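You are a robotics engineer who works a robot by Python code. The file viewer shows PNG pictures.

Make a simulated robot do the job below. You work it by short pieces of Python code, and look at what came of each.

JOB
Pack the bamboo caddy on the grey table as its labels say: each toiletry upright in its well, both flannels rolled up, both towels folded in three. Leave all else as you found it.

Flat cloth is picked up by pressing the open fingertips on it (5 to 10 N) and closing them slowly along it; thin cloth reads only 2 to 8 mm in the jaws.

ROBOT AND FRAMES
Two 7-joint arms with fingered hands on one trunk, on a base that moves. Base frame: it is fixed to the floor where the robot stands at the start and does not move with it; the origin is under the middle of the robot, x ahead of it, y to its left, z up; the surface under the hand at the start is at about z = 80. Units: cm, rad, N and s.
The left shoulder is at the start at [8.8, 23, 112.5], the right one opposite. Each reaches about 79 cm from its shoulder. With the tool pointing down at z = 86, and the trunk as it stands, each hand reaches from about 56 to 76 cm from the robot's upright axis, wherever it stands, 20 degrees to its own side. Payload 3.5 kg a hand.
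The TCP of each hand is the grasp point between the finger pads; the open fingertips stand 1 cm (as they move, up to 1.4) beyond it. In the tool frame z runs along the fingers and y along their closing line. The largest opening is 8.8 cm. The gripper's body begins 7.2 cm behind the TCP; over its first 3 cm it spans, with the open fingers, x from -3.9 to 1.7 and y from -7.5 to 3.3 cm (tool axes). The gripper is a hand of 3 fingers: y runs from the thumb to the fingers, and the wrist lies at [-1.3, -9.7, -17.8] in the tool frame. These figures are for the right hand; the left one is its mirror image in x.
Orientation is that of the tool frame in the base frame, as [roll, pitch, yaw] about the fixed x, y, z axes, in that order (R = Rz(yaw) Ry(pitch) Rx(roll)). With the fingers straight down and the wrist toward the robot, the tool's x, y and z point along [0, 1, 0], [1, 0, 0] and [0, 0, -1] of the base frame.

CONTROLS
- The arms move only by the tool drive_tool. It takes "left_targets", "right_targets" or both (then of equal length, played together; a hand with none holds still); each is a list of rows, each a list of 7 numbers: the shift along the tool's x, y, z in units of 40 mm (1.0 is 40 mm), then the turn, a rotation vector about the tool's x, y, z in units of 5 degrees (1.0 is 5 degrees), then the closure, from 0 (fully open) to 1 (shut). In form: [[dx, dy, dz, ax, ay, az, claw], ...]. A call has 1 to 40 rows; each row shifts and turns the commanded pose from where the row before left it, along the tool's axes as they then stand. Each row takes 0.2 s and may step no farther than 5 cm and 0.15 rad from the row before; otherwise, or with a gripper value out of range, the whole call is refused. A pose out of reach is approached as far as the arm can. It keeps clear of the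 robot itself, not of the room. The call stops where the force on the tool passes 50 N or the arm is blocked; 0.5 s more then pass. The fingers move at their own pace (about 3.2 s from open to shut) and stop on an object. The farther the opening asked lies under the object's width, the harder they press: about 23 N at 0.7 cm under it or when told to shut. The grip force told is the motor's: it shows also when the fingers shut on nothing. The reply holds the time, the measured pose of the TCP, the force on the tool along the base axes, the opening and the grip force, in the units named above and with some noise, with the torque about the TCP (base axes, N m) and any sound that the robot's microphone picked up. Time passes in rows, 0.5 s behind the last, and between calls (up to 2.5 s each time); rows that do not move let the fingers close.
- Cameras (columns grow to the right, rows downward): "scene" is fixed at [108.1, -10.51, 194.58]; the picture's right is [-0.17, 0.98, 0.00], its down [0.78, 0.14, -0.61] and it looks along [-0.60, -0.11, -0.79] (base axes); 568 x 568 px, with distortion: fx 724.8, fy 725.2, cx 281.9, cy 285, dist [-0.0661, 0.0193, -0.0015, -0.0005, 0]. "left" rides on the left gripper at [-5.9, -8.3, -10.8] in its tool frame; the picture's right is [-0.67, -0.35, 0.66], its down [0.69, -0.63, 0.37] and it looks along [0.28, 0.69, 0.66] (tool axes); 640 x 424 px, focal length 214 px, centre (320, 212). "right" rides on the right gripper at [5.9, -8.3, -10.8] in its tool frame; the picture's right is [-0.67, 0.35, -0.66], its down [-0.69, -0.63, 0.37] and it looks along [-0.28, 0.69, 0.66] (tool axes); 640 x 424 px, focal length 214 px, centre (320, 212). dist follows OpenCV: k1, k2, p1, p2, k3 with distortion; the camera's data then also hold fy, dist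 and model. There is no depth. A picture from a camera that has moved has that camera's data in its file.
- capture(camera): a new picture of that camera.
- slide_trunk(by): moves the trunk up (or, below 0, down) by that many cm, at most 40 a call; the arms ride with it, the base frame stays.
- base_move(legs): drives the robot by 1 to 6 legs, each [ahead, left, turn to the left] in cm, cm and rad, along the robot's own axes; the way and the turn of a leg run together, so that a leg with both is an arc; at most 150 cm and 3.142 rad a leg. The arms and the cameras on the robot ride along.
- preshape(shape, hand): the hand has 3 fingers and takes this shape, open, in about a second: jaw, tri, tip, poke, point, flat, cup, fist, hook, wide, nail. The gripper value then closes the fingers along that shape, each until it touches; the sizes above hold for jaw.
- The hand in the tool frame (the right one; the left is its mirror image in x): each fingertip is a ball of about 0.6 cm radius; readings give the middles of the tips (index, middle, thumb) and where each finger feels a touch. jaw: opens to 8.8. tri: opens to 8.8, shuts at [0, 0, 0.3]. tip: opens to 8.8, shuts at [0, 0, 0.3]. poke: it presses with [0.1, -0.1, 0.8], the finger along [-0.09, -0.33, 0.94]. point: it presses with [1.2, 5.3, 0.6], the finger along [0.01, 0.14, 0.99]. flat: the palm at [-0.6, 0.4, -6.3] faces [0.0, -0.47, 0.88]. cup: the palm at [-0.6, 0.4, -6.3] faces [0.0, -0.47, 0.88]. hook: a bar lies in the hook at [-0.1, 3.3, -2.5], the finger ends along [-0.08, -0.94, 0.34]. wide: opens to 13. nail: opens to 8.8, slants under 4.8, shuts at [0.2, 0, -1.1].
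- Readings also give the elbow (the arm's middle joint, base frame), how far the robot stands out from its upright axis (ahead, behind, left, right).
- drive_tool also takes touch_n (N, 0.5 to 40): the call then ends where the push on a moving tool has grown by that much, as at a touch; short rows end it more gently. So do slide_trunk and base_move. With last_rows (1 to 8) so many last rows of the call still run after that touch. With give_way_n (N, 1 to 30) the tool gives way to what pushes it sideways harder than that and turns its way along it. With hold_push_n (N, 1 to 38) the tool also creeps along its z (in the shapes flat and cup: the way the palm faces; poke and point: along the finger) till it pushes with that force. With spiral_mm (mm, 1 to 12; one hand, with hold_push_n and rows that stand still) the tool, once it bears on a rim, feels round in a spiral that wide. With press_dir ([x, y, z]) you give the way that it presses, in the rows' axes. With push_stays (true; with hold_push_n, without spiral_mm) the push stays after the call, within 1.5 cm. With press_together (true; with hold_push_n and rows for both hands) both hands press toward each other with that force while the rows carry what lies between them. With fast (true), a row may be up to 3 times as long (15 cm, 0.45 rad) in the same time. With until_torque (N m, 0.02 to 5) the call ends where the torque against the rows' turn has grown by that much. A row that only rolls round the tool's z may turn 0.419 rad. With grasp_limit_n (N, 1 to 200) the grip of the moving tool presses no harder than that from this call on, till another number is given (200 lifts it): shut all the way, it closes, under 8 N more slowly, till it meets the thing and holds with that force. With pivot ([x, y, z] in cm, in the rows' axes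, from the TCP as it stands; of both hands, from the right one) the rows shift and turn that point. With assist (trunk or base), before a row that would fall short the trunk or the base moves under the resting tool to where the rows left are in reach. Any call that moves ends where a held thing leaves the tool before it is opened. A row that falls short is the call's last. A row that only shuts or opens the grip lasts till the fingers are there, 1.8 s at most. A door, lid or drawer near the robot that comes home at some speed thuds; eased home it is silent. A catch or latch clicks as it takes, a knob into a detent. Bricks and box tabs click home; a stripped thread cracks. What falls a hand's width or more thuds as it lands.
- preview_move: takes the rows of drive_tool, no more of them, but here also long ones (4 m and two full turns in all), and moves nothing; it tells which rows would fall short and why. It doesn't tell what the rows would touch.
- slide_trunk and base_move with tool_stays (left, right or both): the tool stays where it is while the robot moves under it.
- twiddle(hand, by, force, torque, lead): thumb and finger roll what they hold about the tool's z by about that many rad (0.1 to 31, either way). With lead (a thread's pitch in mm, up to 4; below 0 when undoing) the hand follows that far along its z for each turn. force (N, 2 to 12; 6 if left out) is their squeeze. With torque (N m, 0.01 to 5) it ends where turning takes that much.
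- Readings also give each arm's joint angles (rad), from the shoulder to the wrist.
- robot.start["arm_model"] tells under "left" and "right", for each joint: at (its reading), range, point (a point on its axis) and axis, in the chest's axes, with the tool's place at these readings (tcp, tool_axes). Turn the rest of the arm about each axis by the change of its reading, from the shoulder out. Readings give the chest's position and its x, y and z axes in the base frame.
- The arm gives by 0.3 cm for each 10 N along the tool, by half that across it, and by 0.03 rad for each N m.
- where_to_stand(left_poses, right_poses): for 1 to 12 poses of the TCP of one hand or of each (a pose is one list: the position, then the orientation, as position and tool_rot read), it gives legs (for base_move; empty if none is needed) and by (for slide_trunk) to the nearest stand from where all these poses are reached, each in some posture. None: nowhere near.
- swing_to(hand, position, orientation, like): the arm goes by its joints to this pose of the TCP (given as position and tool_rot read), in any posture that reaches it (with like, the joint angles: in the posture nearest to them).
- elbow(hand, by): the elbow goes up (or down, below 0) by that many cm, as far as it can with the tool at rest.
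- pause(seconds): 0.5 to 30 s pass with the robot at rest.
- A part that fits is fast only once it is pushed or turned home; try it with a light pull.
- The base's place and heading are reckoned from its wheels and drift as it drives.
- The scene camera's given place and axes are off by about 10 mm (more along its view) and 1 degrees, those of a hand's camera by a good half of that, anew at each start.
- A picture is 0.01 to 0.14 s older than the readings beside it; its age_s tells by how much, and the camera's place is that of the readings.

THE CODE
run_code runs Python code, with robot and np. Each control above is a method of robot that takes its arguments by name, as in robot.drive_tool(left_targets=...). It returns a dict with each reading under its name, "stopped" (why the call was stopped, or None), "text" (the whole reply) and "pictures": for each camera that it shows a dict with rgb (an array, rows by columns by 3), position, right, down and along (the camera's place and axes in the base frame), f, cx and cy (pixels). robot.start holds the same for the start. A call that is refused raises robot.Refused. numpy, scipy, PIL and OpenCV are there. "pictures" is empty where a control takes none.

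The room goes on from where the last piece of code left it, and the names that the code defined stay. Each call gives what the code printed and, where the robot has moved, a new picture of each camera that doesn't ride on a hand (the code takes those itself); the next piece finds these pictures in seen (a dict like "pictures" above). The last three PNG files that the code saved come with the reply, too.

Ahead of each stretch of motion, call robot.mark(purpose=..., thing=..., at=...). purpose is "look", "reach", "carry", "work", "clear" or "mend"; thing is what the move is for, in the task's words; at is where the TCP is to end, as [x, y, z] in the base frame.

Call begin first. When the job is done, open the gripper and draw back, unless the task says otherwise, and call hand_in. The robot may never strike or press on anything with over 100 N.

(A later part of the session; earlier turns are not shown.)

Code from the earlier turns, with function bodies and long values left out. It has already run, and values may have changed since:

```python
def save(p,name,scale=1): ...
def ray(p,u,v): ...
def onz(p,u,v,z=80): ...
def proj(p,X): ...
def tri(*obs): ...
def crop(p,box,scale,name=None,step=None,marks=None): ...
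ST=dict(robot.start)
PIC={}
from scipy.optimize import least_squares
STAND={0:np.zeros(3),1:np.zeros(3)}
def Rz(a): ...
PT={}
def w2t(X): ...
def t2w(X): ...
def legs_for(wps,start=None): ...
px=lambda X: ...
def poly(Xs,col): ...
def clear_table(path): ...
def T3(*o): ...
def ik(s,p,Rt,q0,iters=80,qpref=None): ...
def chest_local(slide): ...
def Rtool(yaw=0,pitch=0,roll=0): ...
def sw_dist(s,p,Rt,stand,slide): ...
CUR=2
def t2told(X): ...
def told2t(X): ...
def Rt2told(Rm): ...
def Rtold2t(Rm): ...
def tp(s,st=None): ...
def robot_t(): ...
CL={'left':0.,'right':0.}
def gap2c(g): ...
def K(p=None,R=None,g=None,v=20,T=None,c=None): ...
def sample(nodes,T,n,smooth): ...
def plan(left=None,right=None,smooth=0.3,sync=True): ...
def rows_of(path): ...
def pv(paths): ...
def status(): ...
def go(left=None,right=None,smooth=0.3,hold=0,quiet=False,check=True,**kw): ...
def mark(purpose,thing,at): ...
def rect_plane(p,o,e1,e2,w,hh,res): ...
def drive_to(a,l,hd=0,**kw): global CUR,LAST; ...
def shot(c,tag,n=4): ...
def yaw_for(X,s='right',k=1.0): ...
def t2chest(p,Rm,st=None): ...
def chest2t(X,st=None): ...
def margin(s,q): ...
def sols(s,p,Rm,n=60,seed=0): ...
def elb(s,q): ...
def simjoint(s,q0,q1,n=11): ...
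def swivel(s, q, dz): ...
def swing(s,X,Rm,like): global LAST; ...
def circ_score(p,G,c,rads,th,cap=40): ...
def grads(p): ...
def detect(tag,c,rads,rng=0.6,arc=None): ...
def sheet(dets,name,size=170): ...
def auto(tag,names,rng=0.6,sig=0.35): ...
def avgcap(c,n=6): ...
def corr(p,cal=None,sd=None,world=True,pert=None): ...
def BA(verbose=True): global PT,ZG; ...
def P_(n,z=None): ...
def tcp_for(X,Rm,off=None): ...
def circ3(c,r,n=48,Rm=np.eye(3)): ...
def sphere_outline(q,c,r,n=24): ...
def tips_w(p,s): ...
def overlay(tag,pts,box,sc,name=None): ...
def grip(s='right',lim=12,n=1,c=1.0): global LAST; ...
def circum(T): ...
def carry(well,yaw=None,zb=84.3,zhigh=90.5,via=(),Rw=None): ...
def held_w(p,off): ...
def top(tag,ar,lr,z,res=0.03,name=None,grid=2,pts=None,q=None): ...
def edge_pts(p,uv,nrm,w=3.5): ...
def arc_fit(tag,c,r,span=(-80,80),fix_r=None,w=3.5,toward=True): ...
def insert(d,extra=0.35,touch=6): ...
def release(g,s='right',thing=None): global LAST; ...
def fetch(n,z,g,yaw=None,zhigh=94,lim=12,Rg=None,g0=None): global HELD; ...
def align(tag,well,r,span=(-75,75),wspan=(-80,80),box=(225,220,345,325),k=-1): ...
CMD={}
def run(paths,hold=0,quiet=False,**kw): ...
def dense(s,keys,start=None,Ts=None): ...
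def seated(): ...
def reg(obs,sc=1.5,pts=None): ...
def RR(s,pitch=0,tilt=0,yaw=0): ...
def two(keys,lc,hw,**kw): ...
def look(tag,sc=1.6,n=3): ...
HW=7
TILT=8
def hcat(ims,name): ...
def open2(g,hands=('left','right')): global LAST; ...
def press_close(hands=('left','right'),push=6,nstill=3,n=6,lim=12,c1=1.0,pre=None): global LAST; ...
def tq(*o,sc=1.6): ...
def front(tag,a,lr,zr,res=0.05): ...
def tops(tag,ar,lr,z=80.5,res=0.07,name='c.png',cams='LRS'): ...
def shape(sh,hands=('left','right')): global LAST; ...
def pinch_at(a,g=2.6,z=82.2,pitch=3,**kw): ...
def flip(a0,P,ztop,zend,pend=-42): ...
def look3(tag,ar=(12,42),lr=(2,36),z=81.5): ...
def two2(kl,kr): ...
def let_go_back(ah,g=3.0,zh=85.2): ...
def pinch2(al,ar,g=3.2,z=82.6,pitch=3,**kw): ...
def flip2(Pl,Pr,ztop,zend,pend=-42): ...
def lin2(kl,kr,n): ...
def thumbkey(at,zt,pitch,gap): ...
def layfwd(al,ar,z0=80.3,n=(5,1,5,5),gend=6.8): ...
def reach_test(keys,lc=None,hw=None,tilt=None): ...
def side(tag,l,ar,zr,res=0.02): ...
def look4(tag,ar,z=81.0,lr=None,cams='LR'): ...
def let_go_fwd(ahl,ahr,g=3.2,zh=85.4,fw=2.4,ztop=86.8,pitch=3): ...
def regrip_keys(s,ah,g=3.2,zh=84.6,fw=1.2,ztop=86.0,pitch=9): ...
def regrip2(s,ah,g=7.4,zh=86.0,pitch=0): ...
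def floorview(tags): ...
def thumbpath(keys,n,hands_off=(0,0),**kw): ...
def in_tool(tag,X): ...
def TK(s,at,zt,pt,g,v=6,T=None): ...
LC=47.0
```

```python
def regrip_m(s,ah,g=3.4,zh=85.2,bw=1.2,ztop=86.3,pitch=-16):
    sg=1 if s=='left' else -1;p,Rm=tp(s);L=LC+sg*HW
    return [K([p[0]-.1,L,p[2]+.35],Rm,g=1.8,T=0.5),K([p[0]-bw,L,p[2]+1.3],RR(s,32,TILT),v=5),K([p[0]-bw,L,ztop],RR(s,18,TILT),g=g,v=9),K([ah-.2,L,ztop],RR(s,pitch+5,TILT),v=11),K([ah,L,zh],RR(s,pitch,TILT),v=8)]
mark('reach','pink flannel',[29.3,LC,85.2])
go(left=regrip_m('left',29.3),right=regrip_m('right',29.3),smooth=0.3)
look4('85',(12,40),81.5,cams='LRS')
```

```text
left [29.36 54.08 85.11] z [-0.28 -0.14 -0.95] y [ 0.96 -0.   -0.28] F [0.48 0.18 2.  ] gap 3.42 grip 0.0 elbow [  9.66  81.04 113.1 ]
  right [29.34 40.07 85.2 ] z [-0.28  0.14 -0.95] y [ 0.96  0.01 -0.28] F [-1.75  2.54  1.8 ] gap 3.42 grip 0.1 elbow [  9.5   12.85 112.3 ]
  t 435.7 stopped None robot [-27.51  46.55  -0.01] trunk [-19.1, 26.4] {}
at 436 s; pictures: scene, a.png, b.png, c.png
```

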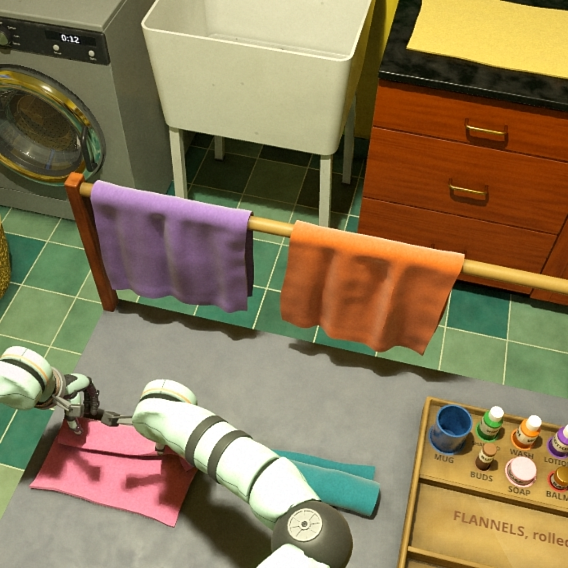

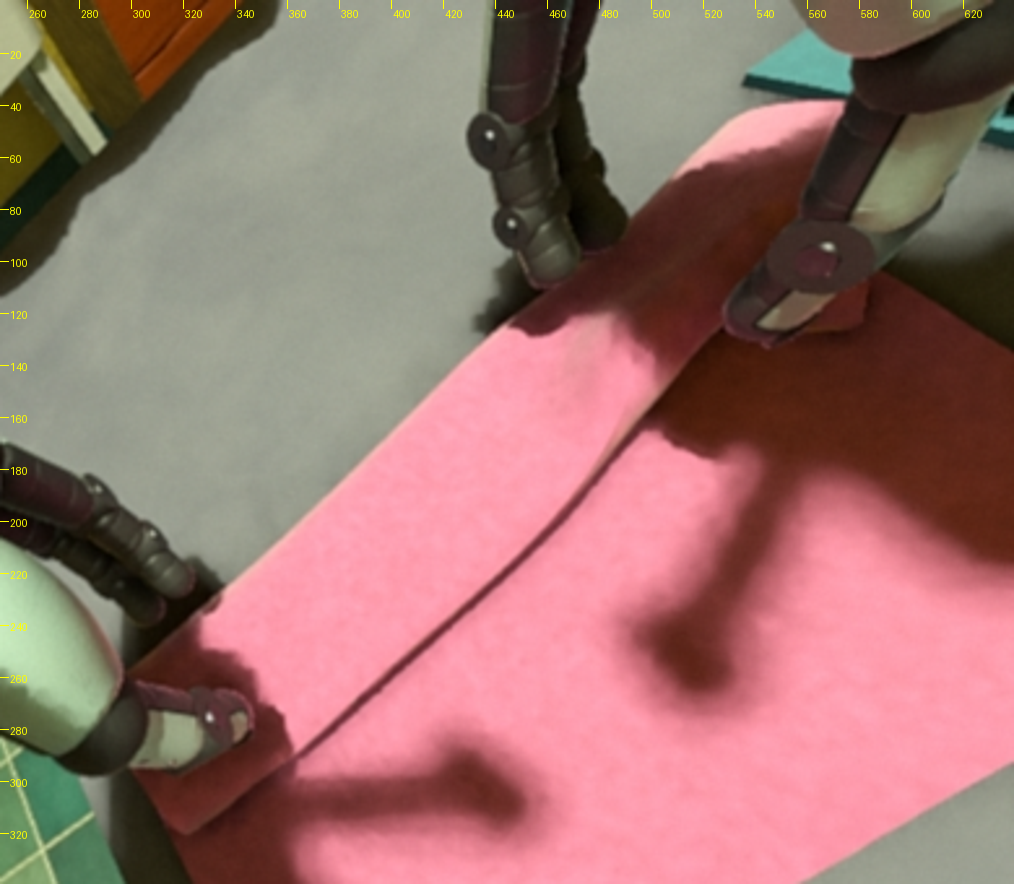

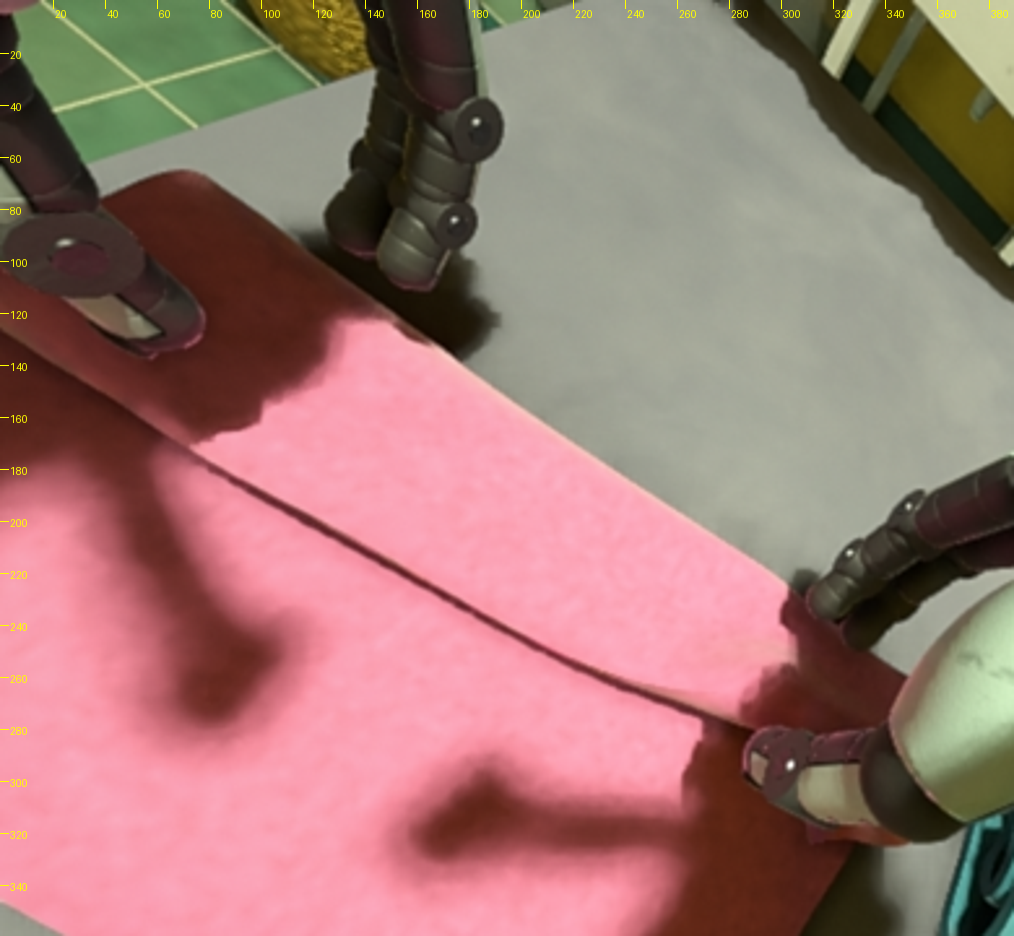

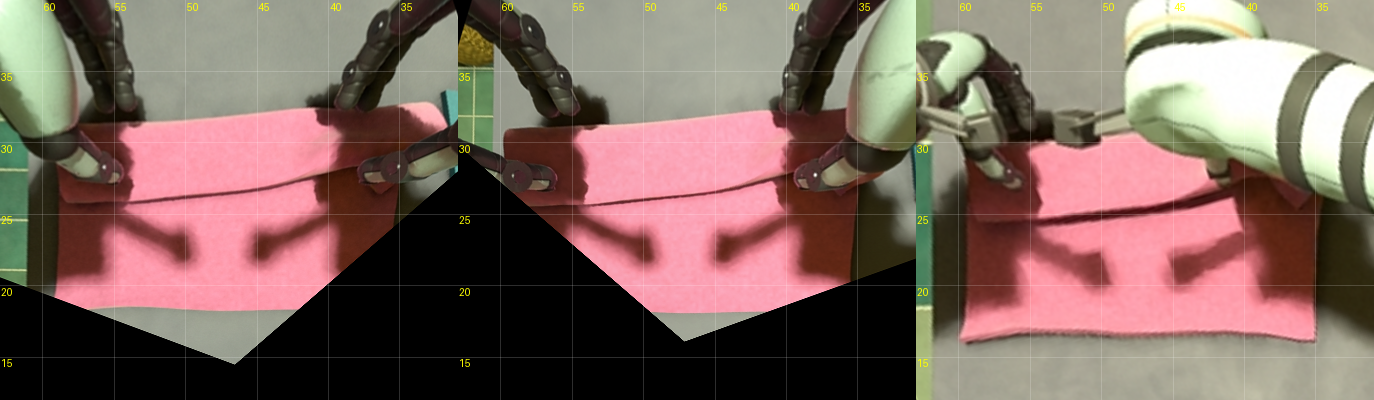

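```python
shot('scene','S85',8)
crop(PIC['S85'],(20,400,260,540),4.3,'a.png',20);save(PIC['L85'],'b.png',1.6);save(PIC['R85'],'c.png',1.6)
q=corr(PIC['S81']);print(w2t(onz(q,229,438,80.6)))
```

```text
[33.24 31.34 80.6 ]
at 436 s; pictures: a.png, b.png, c.png
```

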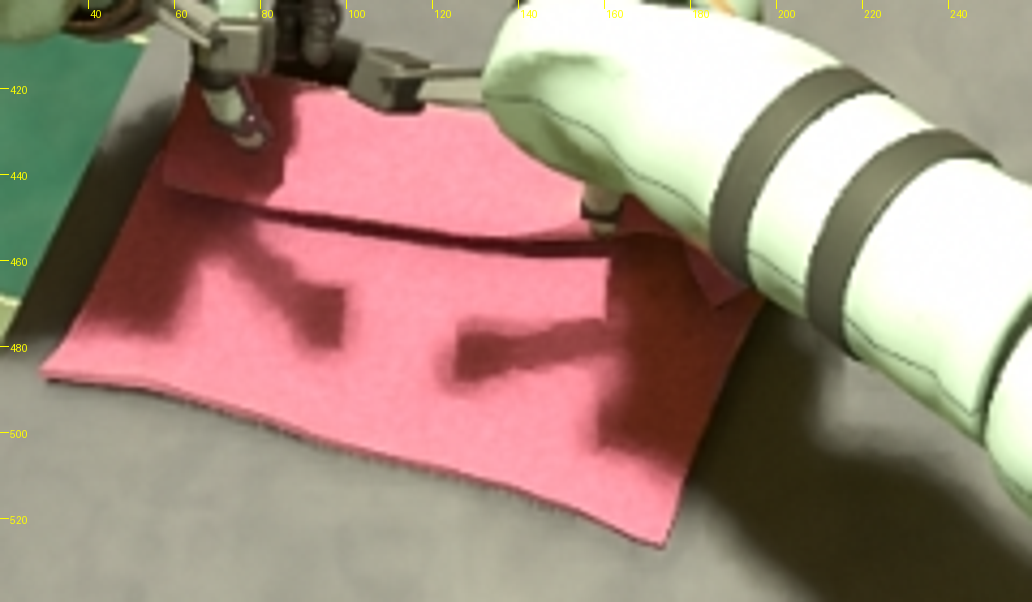

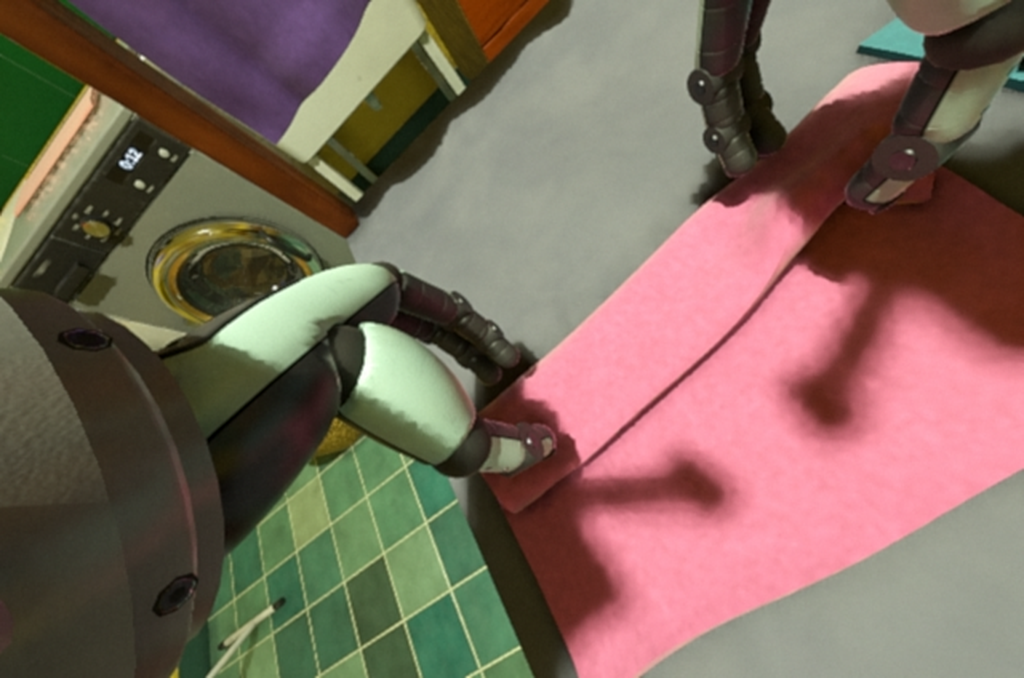

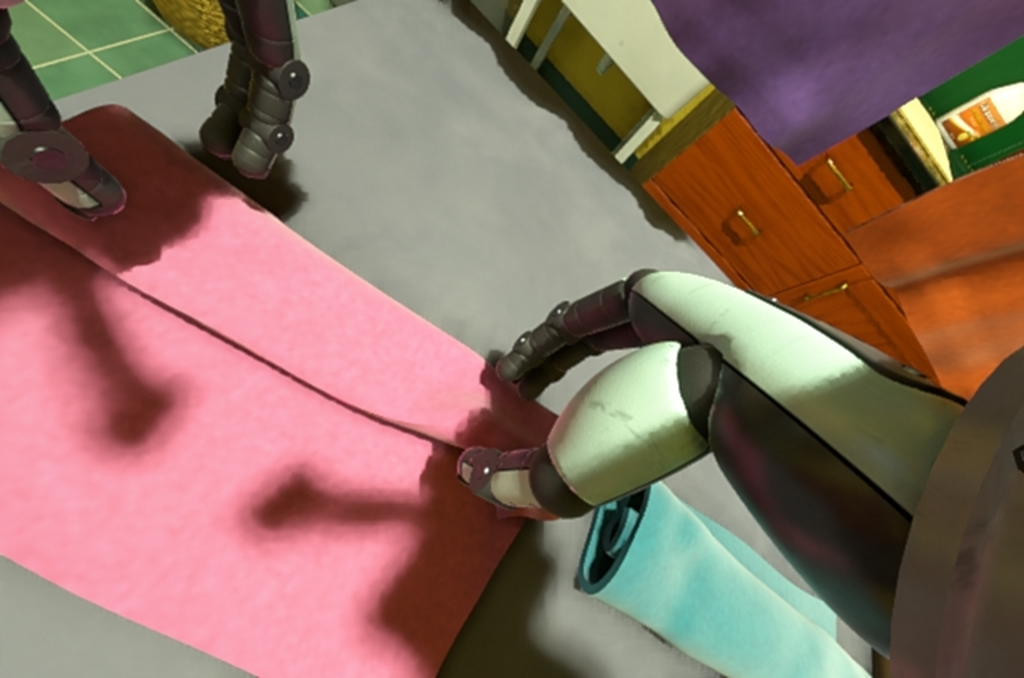

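```python
reg([('L85',[33.2,31.3,80.65],858,48),('R81','cadNR',641,473),('L81','postR',341,190)],sc=1.6)
status()
tops('85',(20,38),(32,62),82,res=0.055,cams='LRS')
```

```text
shift [1.65 2.11 0.04] res [-0.  -0.2  2.2  0.2 -1.9  0.3] robot [-28.96  44.31   0.03]
  left [27.57 54.08 85.11] z [-0.27 -0.15 -0.95] y [ 0.96  0.04 -0.28] F [0.47 0.2  2.  ] gap 3.42 grip 0.0 elbow [  6.82  80.24 113.1 ]
  right [28.1  40.08 85.2 ] z [-0.28  0.13 -0.95] y [ 0.96  0.04 -0.28] F [-1.85  2.47  1.8 ] gap 3.42 grip 0.1 elbow [  9.35  12.09 112.3 ]
  t 435.7 stopped None robot [-28.96  44.31   0.03] trunk [-19.1, 26.4] {}
at 436 s; pictures: c.png
```

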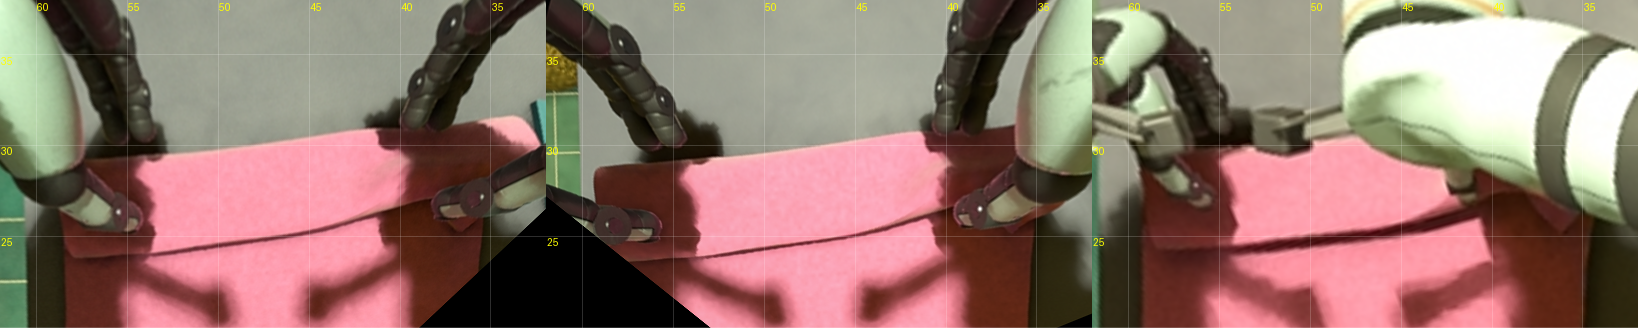

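```python
def reg2(groups,fixed=(),sc=1.6):
    """groups: lists of (tag,u,v) seen of one unknown point (scene px at scale 1); optional ('z',value,sigma)"""
    def px(t,u,v): k=1 if t[0]=='S' else sc;return np.array([(u+.5)/k-.5,(v+.5)/k-.5])
    X0=[tri(*[(corr(PIC[t]),*px(t,u,v)) for t,u,v in g if t!='z'])[0] for g in groups];x0=STAND[CUR].copy()
    def f(x):
        r=[]
        for i,g in enumerate(groups):
            X=x[3+3*i:6+3*i]
            for t,u,v in g:
                if t=='z': r.append([(X[2]-u)/v]);continue
                r.append((proj(corr(PIC[t],sd=x[:3] if t[0]!='S' and PIC[t]['stand']==CUR else None),X)[0]-px(t,u,v))*(1.5 if t[0]=='S' else 1))
        for t,n,u,v in fixed: r.append(proj(corr(PIC[t],sd=x[:3]),PT[n] if isinstance(n,str) else t2w(n))[0]-px(t,u,v))
        return np.concatenate(r+[(x[:3]-x0)/[4,4,.05]])
    s=least_squares(f,np.r_[x0,np.ravel(X0)],loss='soft_l1');STAND[CUR]=s.x[:3]
    print('shift',s.x[:3]-x0,'res',np.round(s.fun[:-3],1),'robot',robot_t(),[np.round(w2t(s.x[3+3*i:6+3*i]),1) for i in range(len(groups))])
reg2([[('S85',186.5,471),('L85',930,198),('R85',497,517)],[('S85',57,442.5),('L85',515,513)]],
     fixed=[('L85',[33.2,31.3,80.65],858,48),('R81','cadNR',641,473),('R81',[41.6,-4.1,89.8],690,513)])
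status();tops('85',(20,38),(32,62),82,res=0.055,cams='LRS')
```

```text
shift [-0.36 -0.91 -0.02] res [-0.2  0.   0.3  0.6  0.8 -0.5  1.9  1.3 -1.7  0.2  0.8  0.2  1.7 -1.5  2.3 -0.9] robot [-28.68  45.25   0.01] [array([25.5, 36.2, 81.3]), array([24.5, 58.6, 81.3])]
  left [27.99 54.16 85.11] z [-0.27 -0.15 -0.95] y [ 0.96  0.02 -0.28] F [0.47 0.19 2.  ] gap 3.42 grip 0.0 elbow [  7.65  80.63 113.1 ]
  right [28.31 40.15 85.2 ] z [-0.28  0.14 -0.95] y [ 0.96  0.03 -0.28] F [-1.81  2.5   1.8 ] gap 3.42 grip 0.1 elbow [  9.13  12.45 112.3 ]
  t 435.7 stopped None robot [-28.68  45.25   0.01] trunk [-19.1, 26.4] {}
at 436 s; pictures: c.png
```

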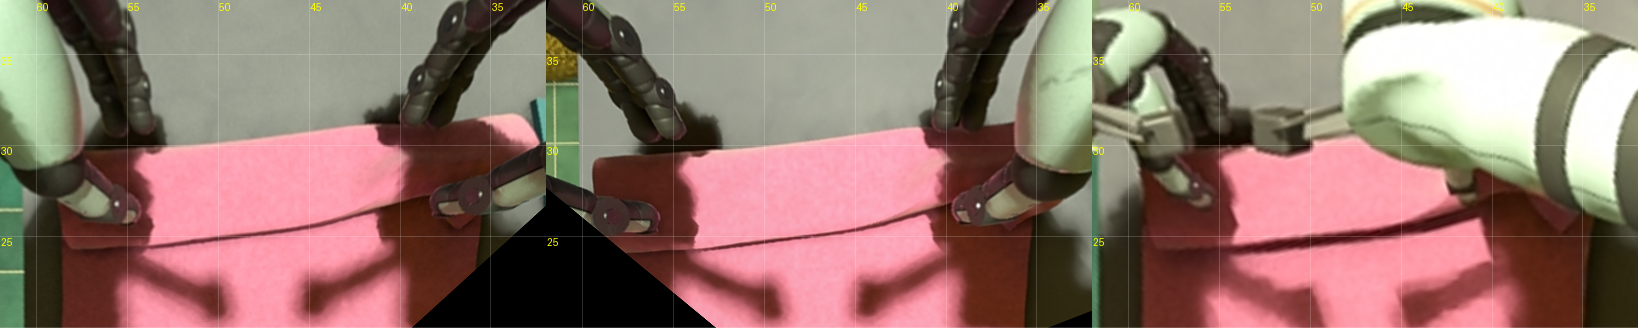

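```python
mark('mend','pink flannel',[28,38.2,82.3])
CMD['left']=None;CMD['right']=None
Lr=38.3
go(right=[K([27.6,Lr+.5,85.6],RR('right',8,TILT),g=3.6,v=6),K([27.5,Lr,84.3],RR('right',22,TILT),v=6),K([27.9,Lr,83.0],RR('right',22,TILT),v=5)],smooth=0.2,quiet=True)
p,Rm=tp('right');c0=CL['right'];path=[(p,Rm,c0)]+[(p+np.array([0.15,0,-0.75])*min(1,i/5),Rm,min(1,c0+(1-c0)*i/6)) for i in range(1,8)]
run({'right':path},grasp_limit_n=15);print(ST['right_fingertips'])
look4('86',(18,38),82,cams='LRS')
```

```text
left [27.99 54.16 85.11] z [-0.27 -0.15 -0.95] y [ 0.96  0.02 -0.28] F [0.45 0.29 2.  ] gap 3.42 grip 0.1 elbow [  7.65  80.63 113.1 ]
  right [28.02 38.19 82.24] z [ 0.37  0.14 -0.92] y [ 0.93 -0.    0.38] F [ 0.27 -0.35  1.1 ] gap 0.45 grip 15.2 elbow [  7.12   8.7  106.7 ]
  t 440.0 stopped None robot [-28.68  45.25   0.01] trunk [-19.1, 26.4] {'left_mean force': [-0.48, -0.25, 2.01], 'right_mean force': [-0.21, 0.49, 1.04]}
[[0.23, 0.65, 0.26], [-0.86, 0.64, 0.23], [-0.02, -0.78, 0.21]]
at 440 s; pictures: scene, a.png, b.png, c.png
```

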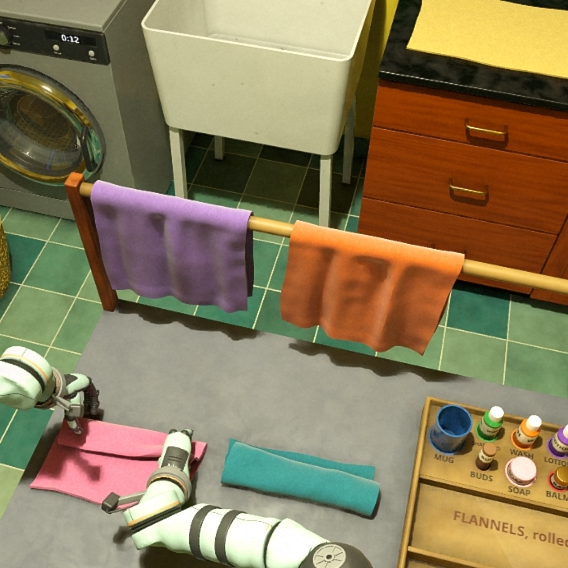

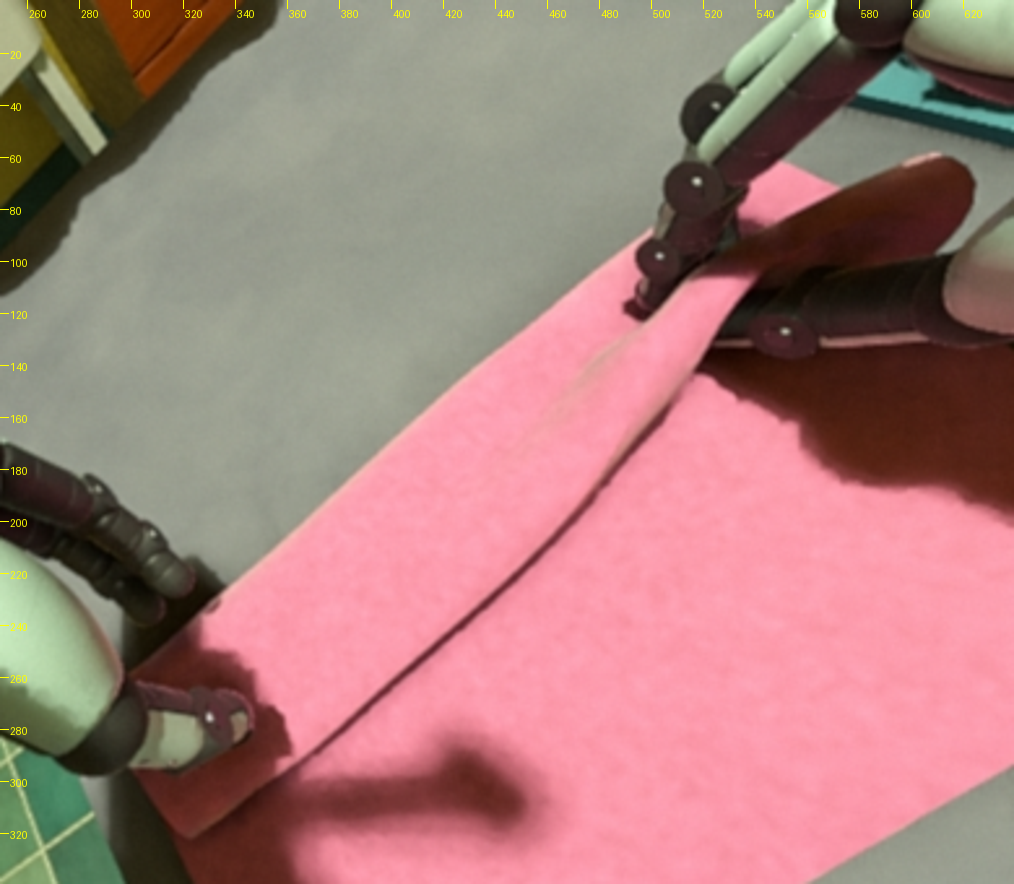

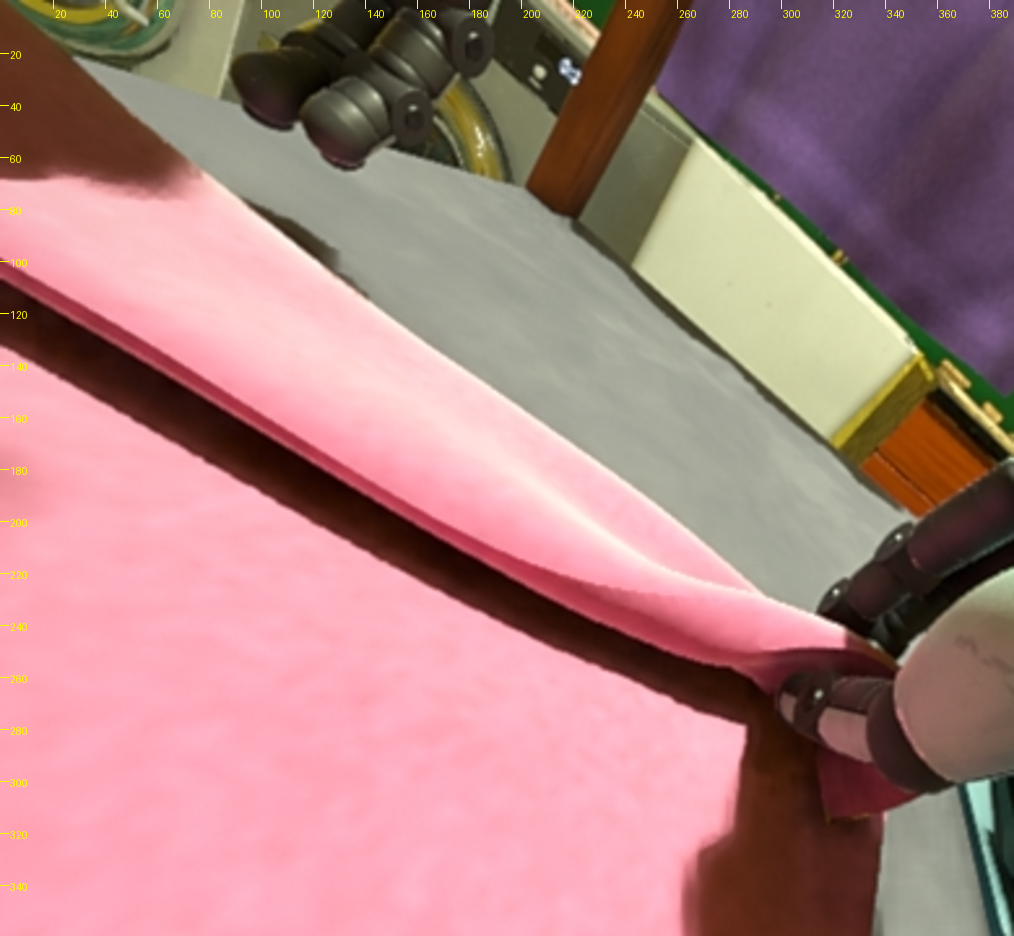

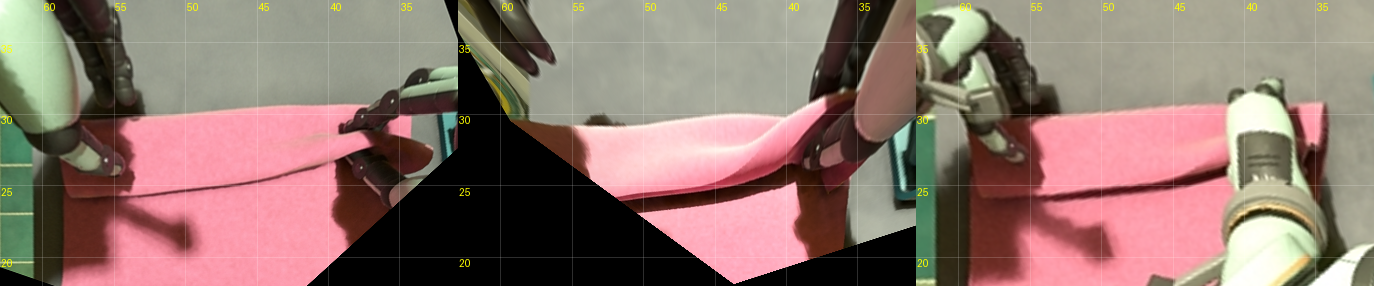

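```python
go(right=[K([29.3,Lr,85.3],RR('right',40,TILT),g=0,v=5)],smooth=0.2,hold=1)
look4('87',(18,38),82,cams='LRS');crop(PIC['R87'],(120,140,440,400),3.2,'b.png',20)
```

```text
left [28.   54.15 85.11] z [-0.27 -0.15 -0.95] y [ 0.96  0.02 -0.28] F [0.47 0.19 2.2 ] gap 3.42 grip 0.0 elbow [  7.65  80.63 113.1 ]
  right [29.31 38.4  85.29] z [ 0.64  0.14 -0.76] y [ 0.77 -0.    0.64] F [-0.71 -0.04 -1.2 ] gap 0.11 grip 15.0 elbow [  6.68   8.82 104.5 ]
  t 441.7 stopped None robot [-28.68  45.25   0.01] trunk [-19.1, 26.4] {}
at 442 s; pictures: scene, a.png, c.png, b.png
```

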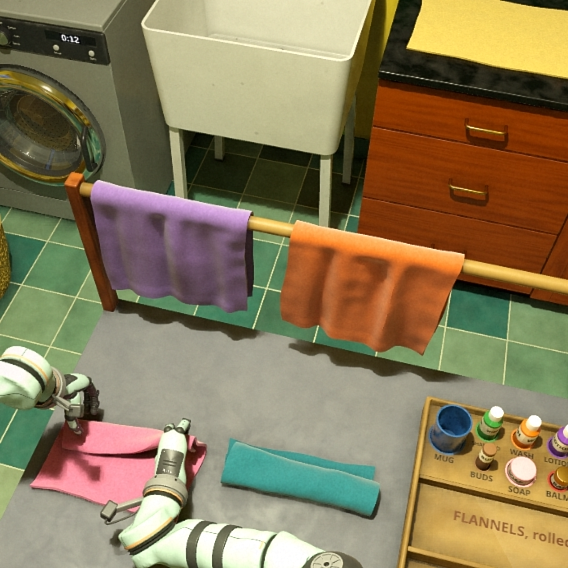

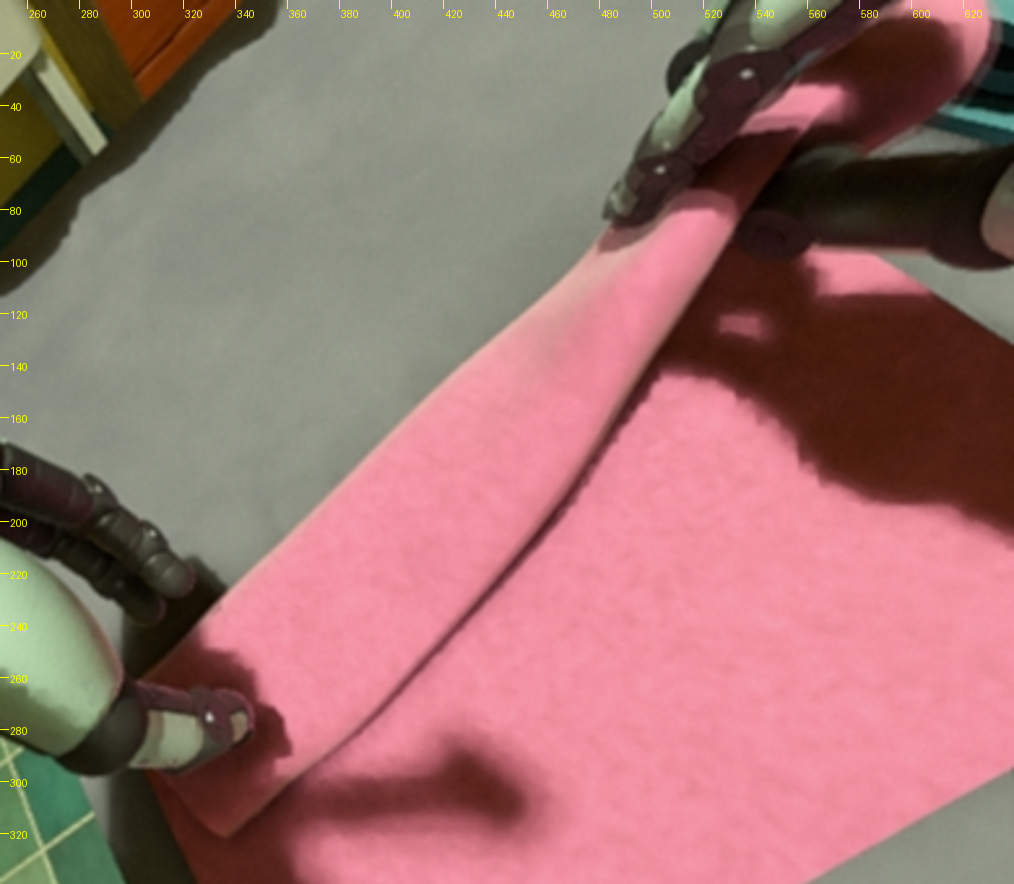

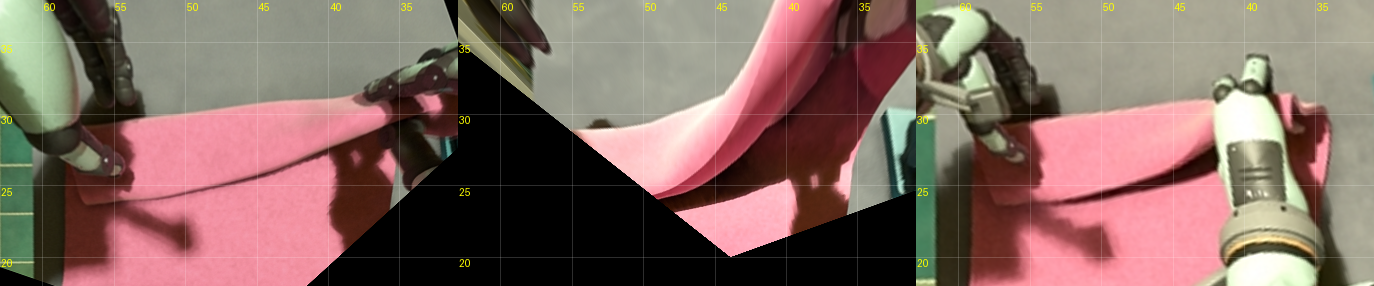

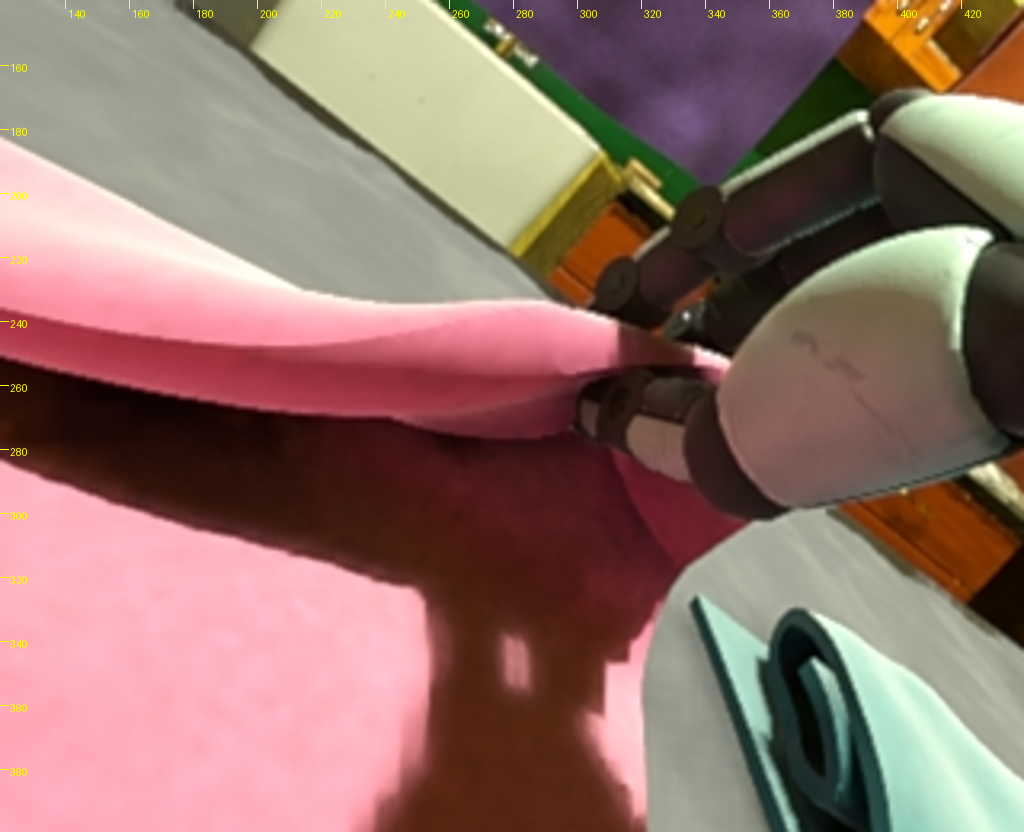

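```python
shot('scene','S87',10);crop(PIC['S87'],(140,410,240,500),9,'a.png',10)
o,d=ray(corr(PIC['R87']),333,316);o2=w2t(o);d2=w2t(o+d)-o2
pts=[]
for t in np.arange(13,20,1.): X=o2+d2/np.linalg.norm(d2)*t;u=proj(corr(PIC['S87']),t2w(X))[0];pts.append(u);print(t,np.round(X,1),np.round(u))
crop(PIC['S87'],(140,410,240,500),9,'a.png',10,marks=pts)
im=np.clip(np.asarray(PIC['R87']['rgb']).astype(float)/255,0,1)**0.5*255
crop({'rgb':im},(180,200,400,380),4.6,'b.png',20)
```

```text
13.0 [26.6 36.3 84.1] [187. 458.]
14.0 [27.4 35.8 83.8] [191. 455.]
15.0 [28.2 35.3 83.4] [196. 452.]
16.0 [29.  34.8 83. ] [201. 450.]
17.0 [29.7 34.3 82.7] [205. 447.]
18.0 [30.5 33.8 82.3] [210. 445.]
19.0 [31.3 33.3 82. ] [214. 442.]
at 442 s; pictures: a.png, b.png
```

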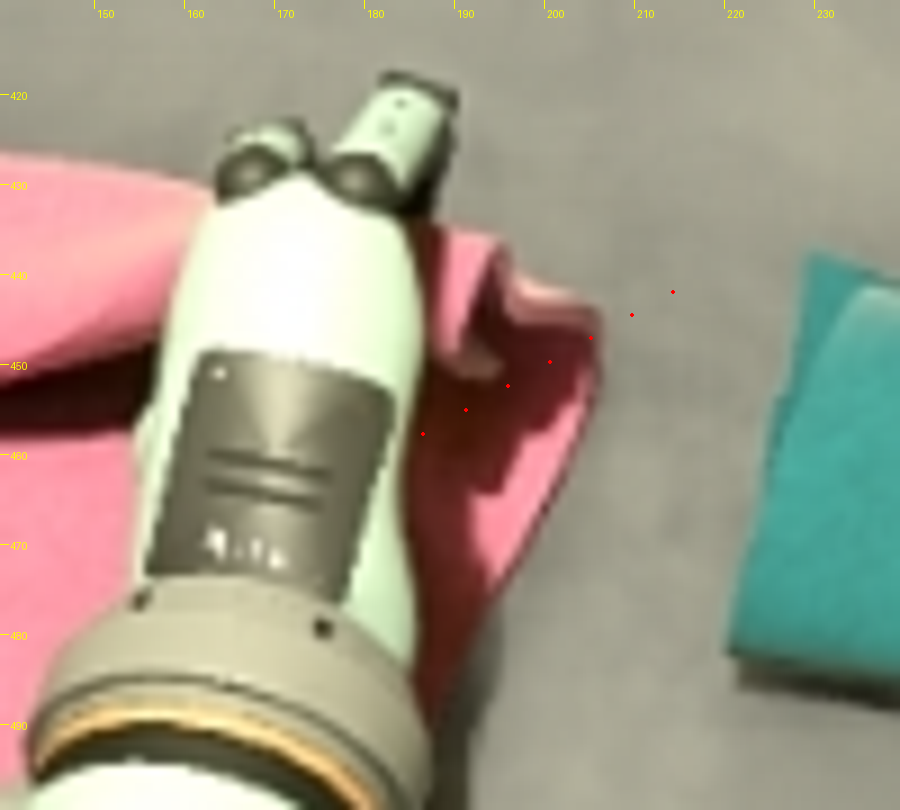

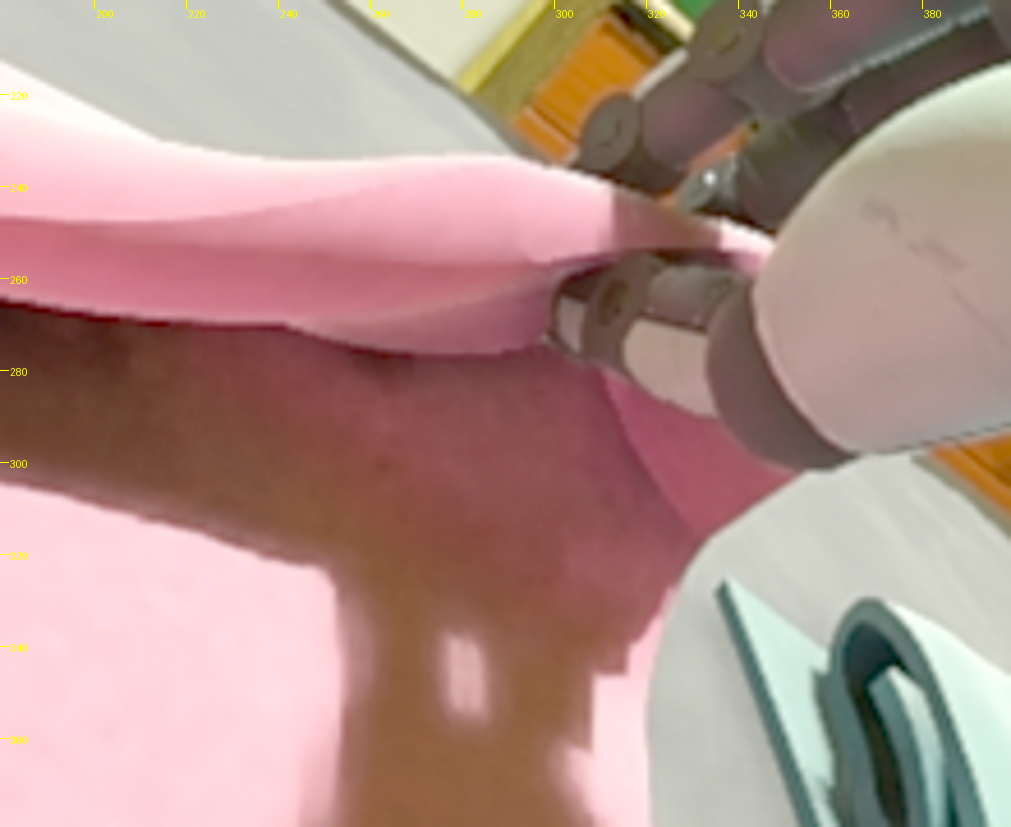

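```python
go(right=[K([30.0,Lr,84.0],RR('right',41,TILT),g=0,v=4),K([29.3,Lr,82.7],RR('right',41,TILT),v=4),K([26.4,Lr,82.45],RR('right',41,TILT),v=4)],smooth=0.2,hold=1)
look4('88',(18,38),82,cams='LRS');crop(PIC['R88'],(120,140,440,400),3.2,'b.png',20);crop(PIC['S88'],(20,400,240,540),4.6,'a.png',20)
```

```text
left [28.   54.15 85.11] z [-0.27 -0.15 -0.95] y [ 0.96  0.02 -0.28] F [0.69 0.64 2.1 ] gap 3.42 grip 0.0 elbow [  7.65  80.63 113.1 ]
  right [26.37 38.21 82.43] z [ 0.65  0.14 -0.75] y [0.76 0.   0.65] F [-1.74  0.58 -0.4 ] gap 0.08 grip 15.3 elbow [  5.62   8.51 101.8 ]
  t 444.2 stopped None robot [-28.68  45.25   0.01] trunk [-19.1, 26.4] {}
at 444 s; pictures: scene, c.png, b.png, a.png
```

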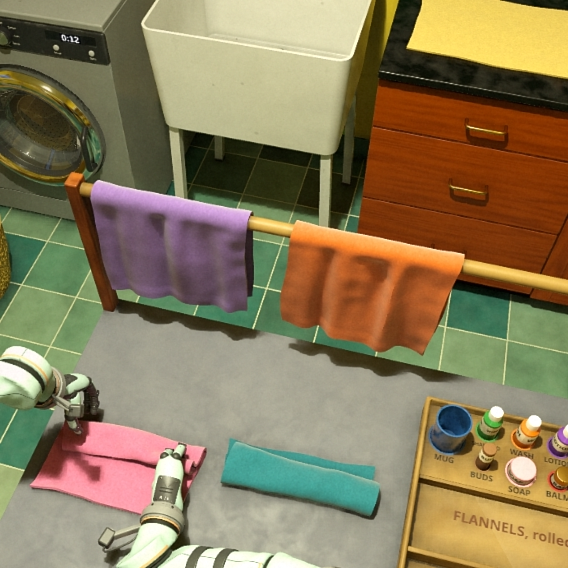

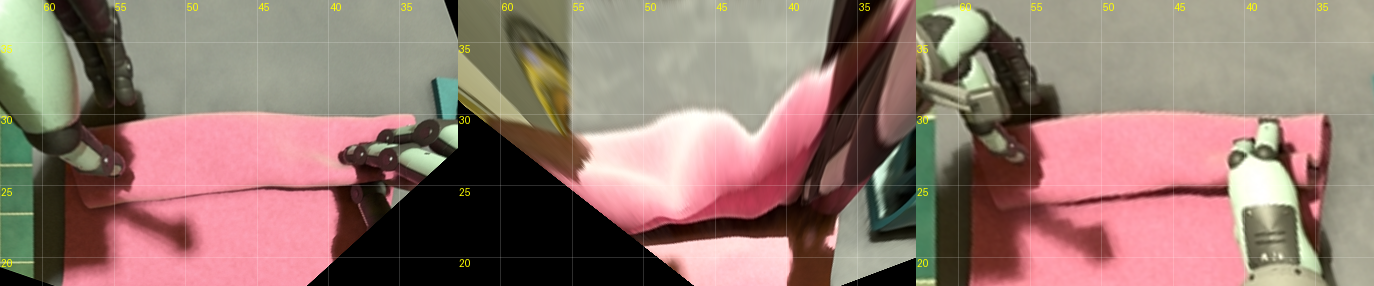

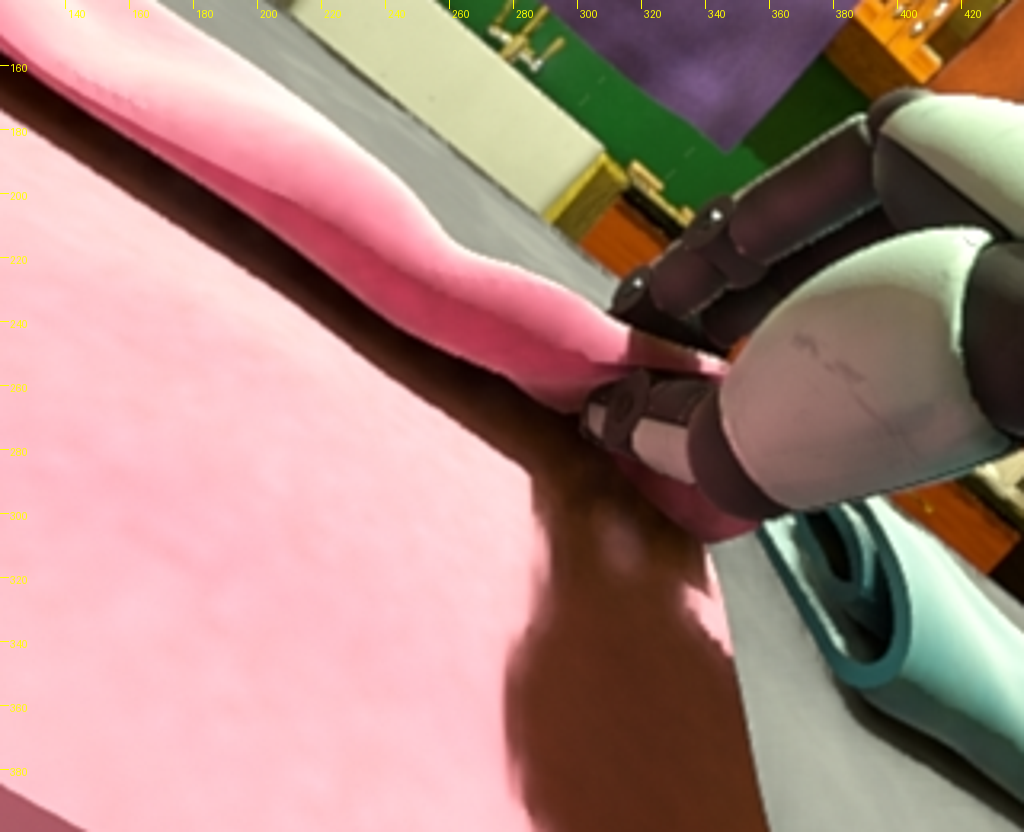

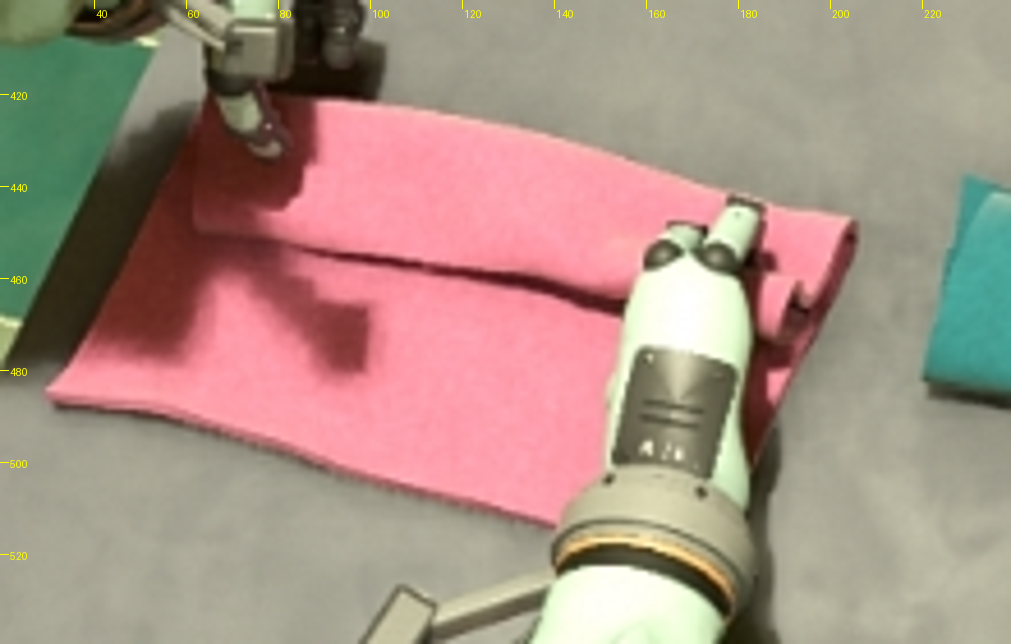

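```python
LC,HW=46.8,8.3
mark('work','pink flannel',[26.9,LC,81.9])
kl=[K([27.6,LC+HW,85.4],RR('left',-10,TILT),g=7.0,T=0.5),K([26.8,LC+HW,85.4],RR('left',-3,TILT),T=0.7),K([26.45,LC+HW,84.2],RR('left',0,TILT),T=0.6),K([26.45,LC+HW,81.9],RR('left',0,TILT),T=0.6)]
kr=[K([26.1,LC-HW,83.0],RR('right',38,TILT),g=6.6,T=0.6),K([26.4,LC-HW,83.7],RR('right',30,TILT),T=0.9),K([27.3,LC-HW,83.1],RR('right',14,TILT),T=0.8),K([27.4,LC-HW,81.9],RR('right',0,TILT),T=0.6)]
go(left=kl,right=kr,smooth=0.2)
look4('89',(18,38),82,cams='LRS')
```

```text
left [26.46 55.1  81.92] z [-0.01 -0.14 -0.99] y [ 1.   -0.   -0.01] F [-0.99 -1.21  1.6 ] gap 6.97 grip 0.2 elbow [  6.17  83.5  110.1 ]
  right [27.41 38.57 81.99] z [ 0.    0.14 -0.99] y [1. 0. 0.] F [-0.41 -0.49  1.5 ] gap 6.55 grip 0.1 elbow [  8.02   9.79 110.4 ]
  t 447.9 stopped None robot [-28.68  45.25   0.01] trunk [-19.1, 26.4] {}
at 448 s; pictures: scene, a.png, b.png, c.png
```

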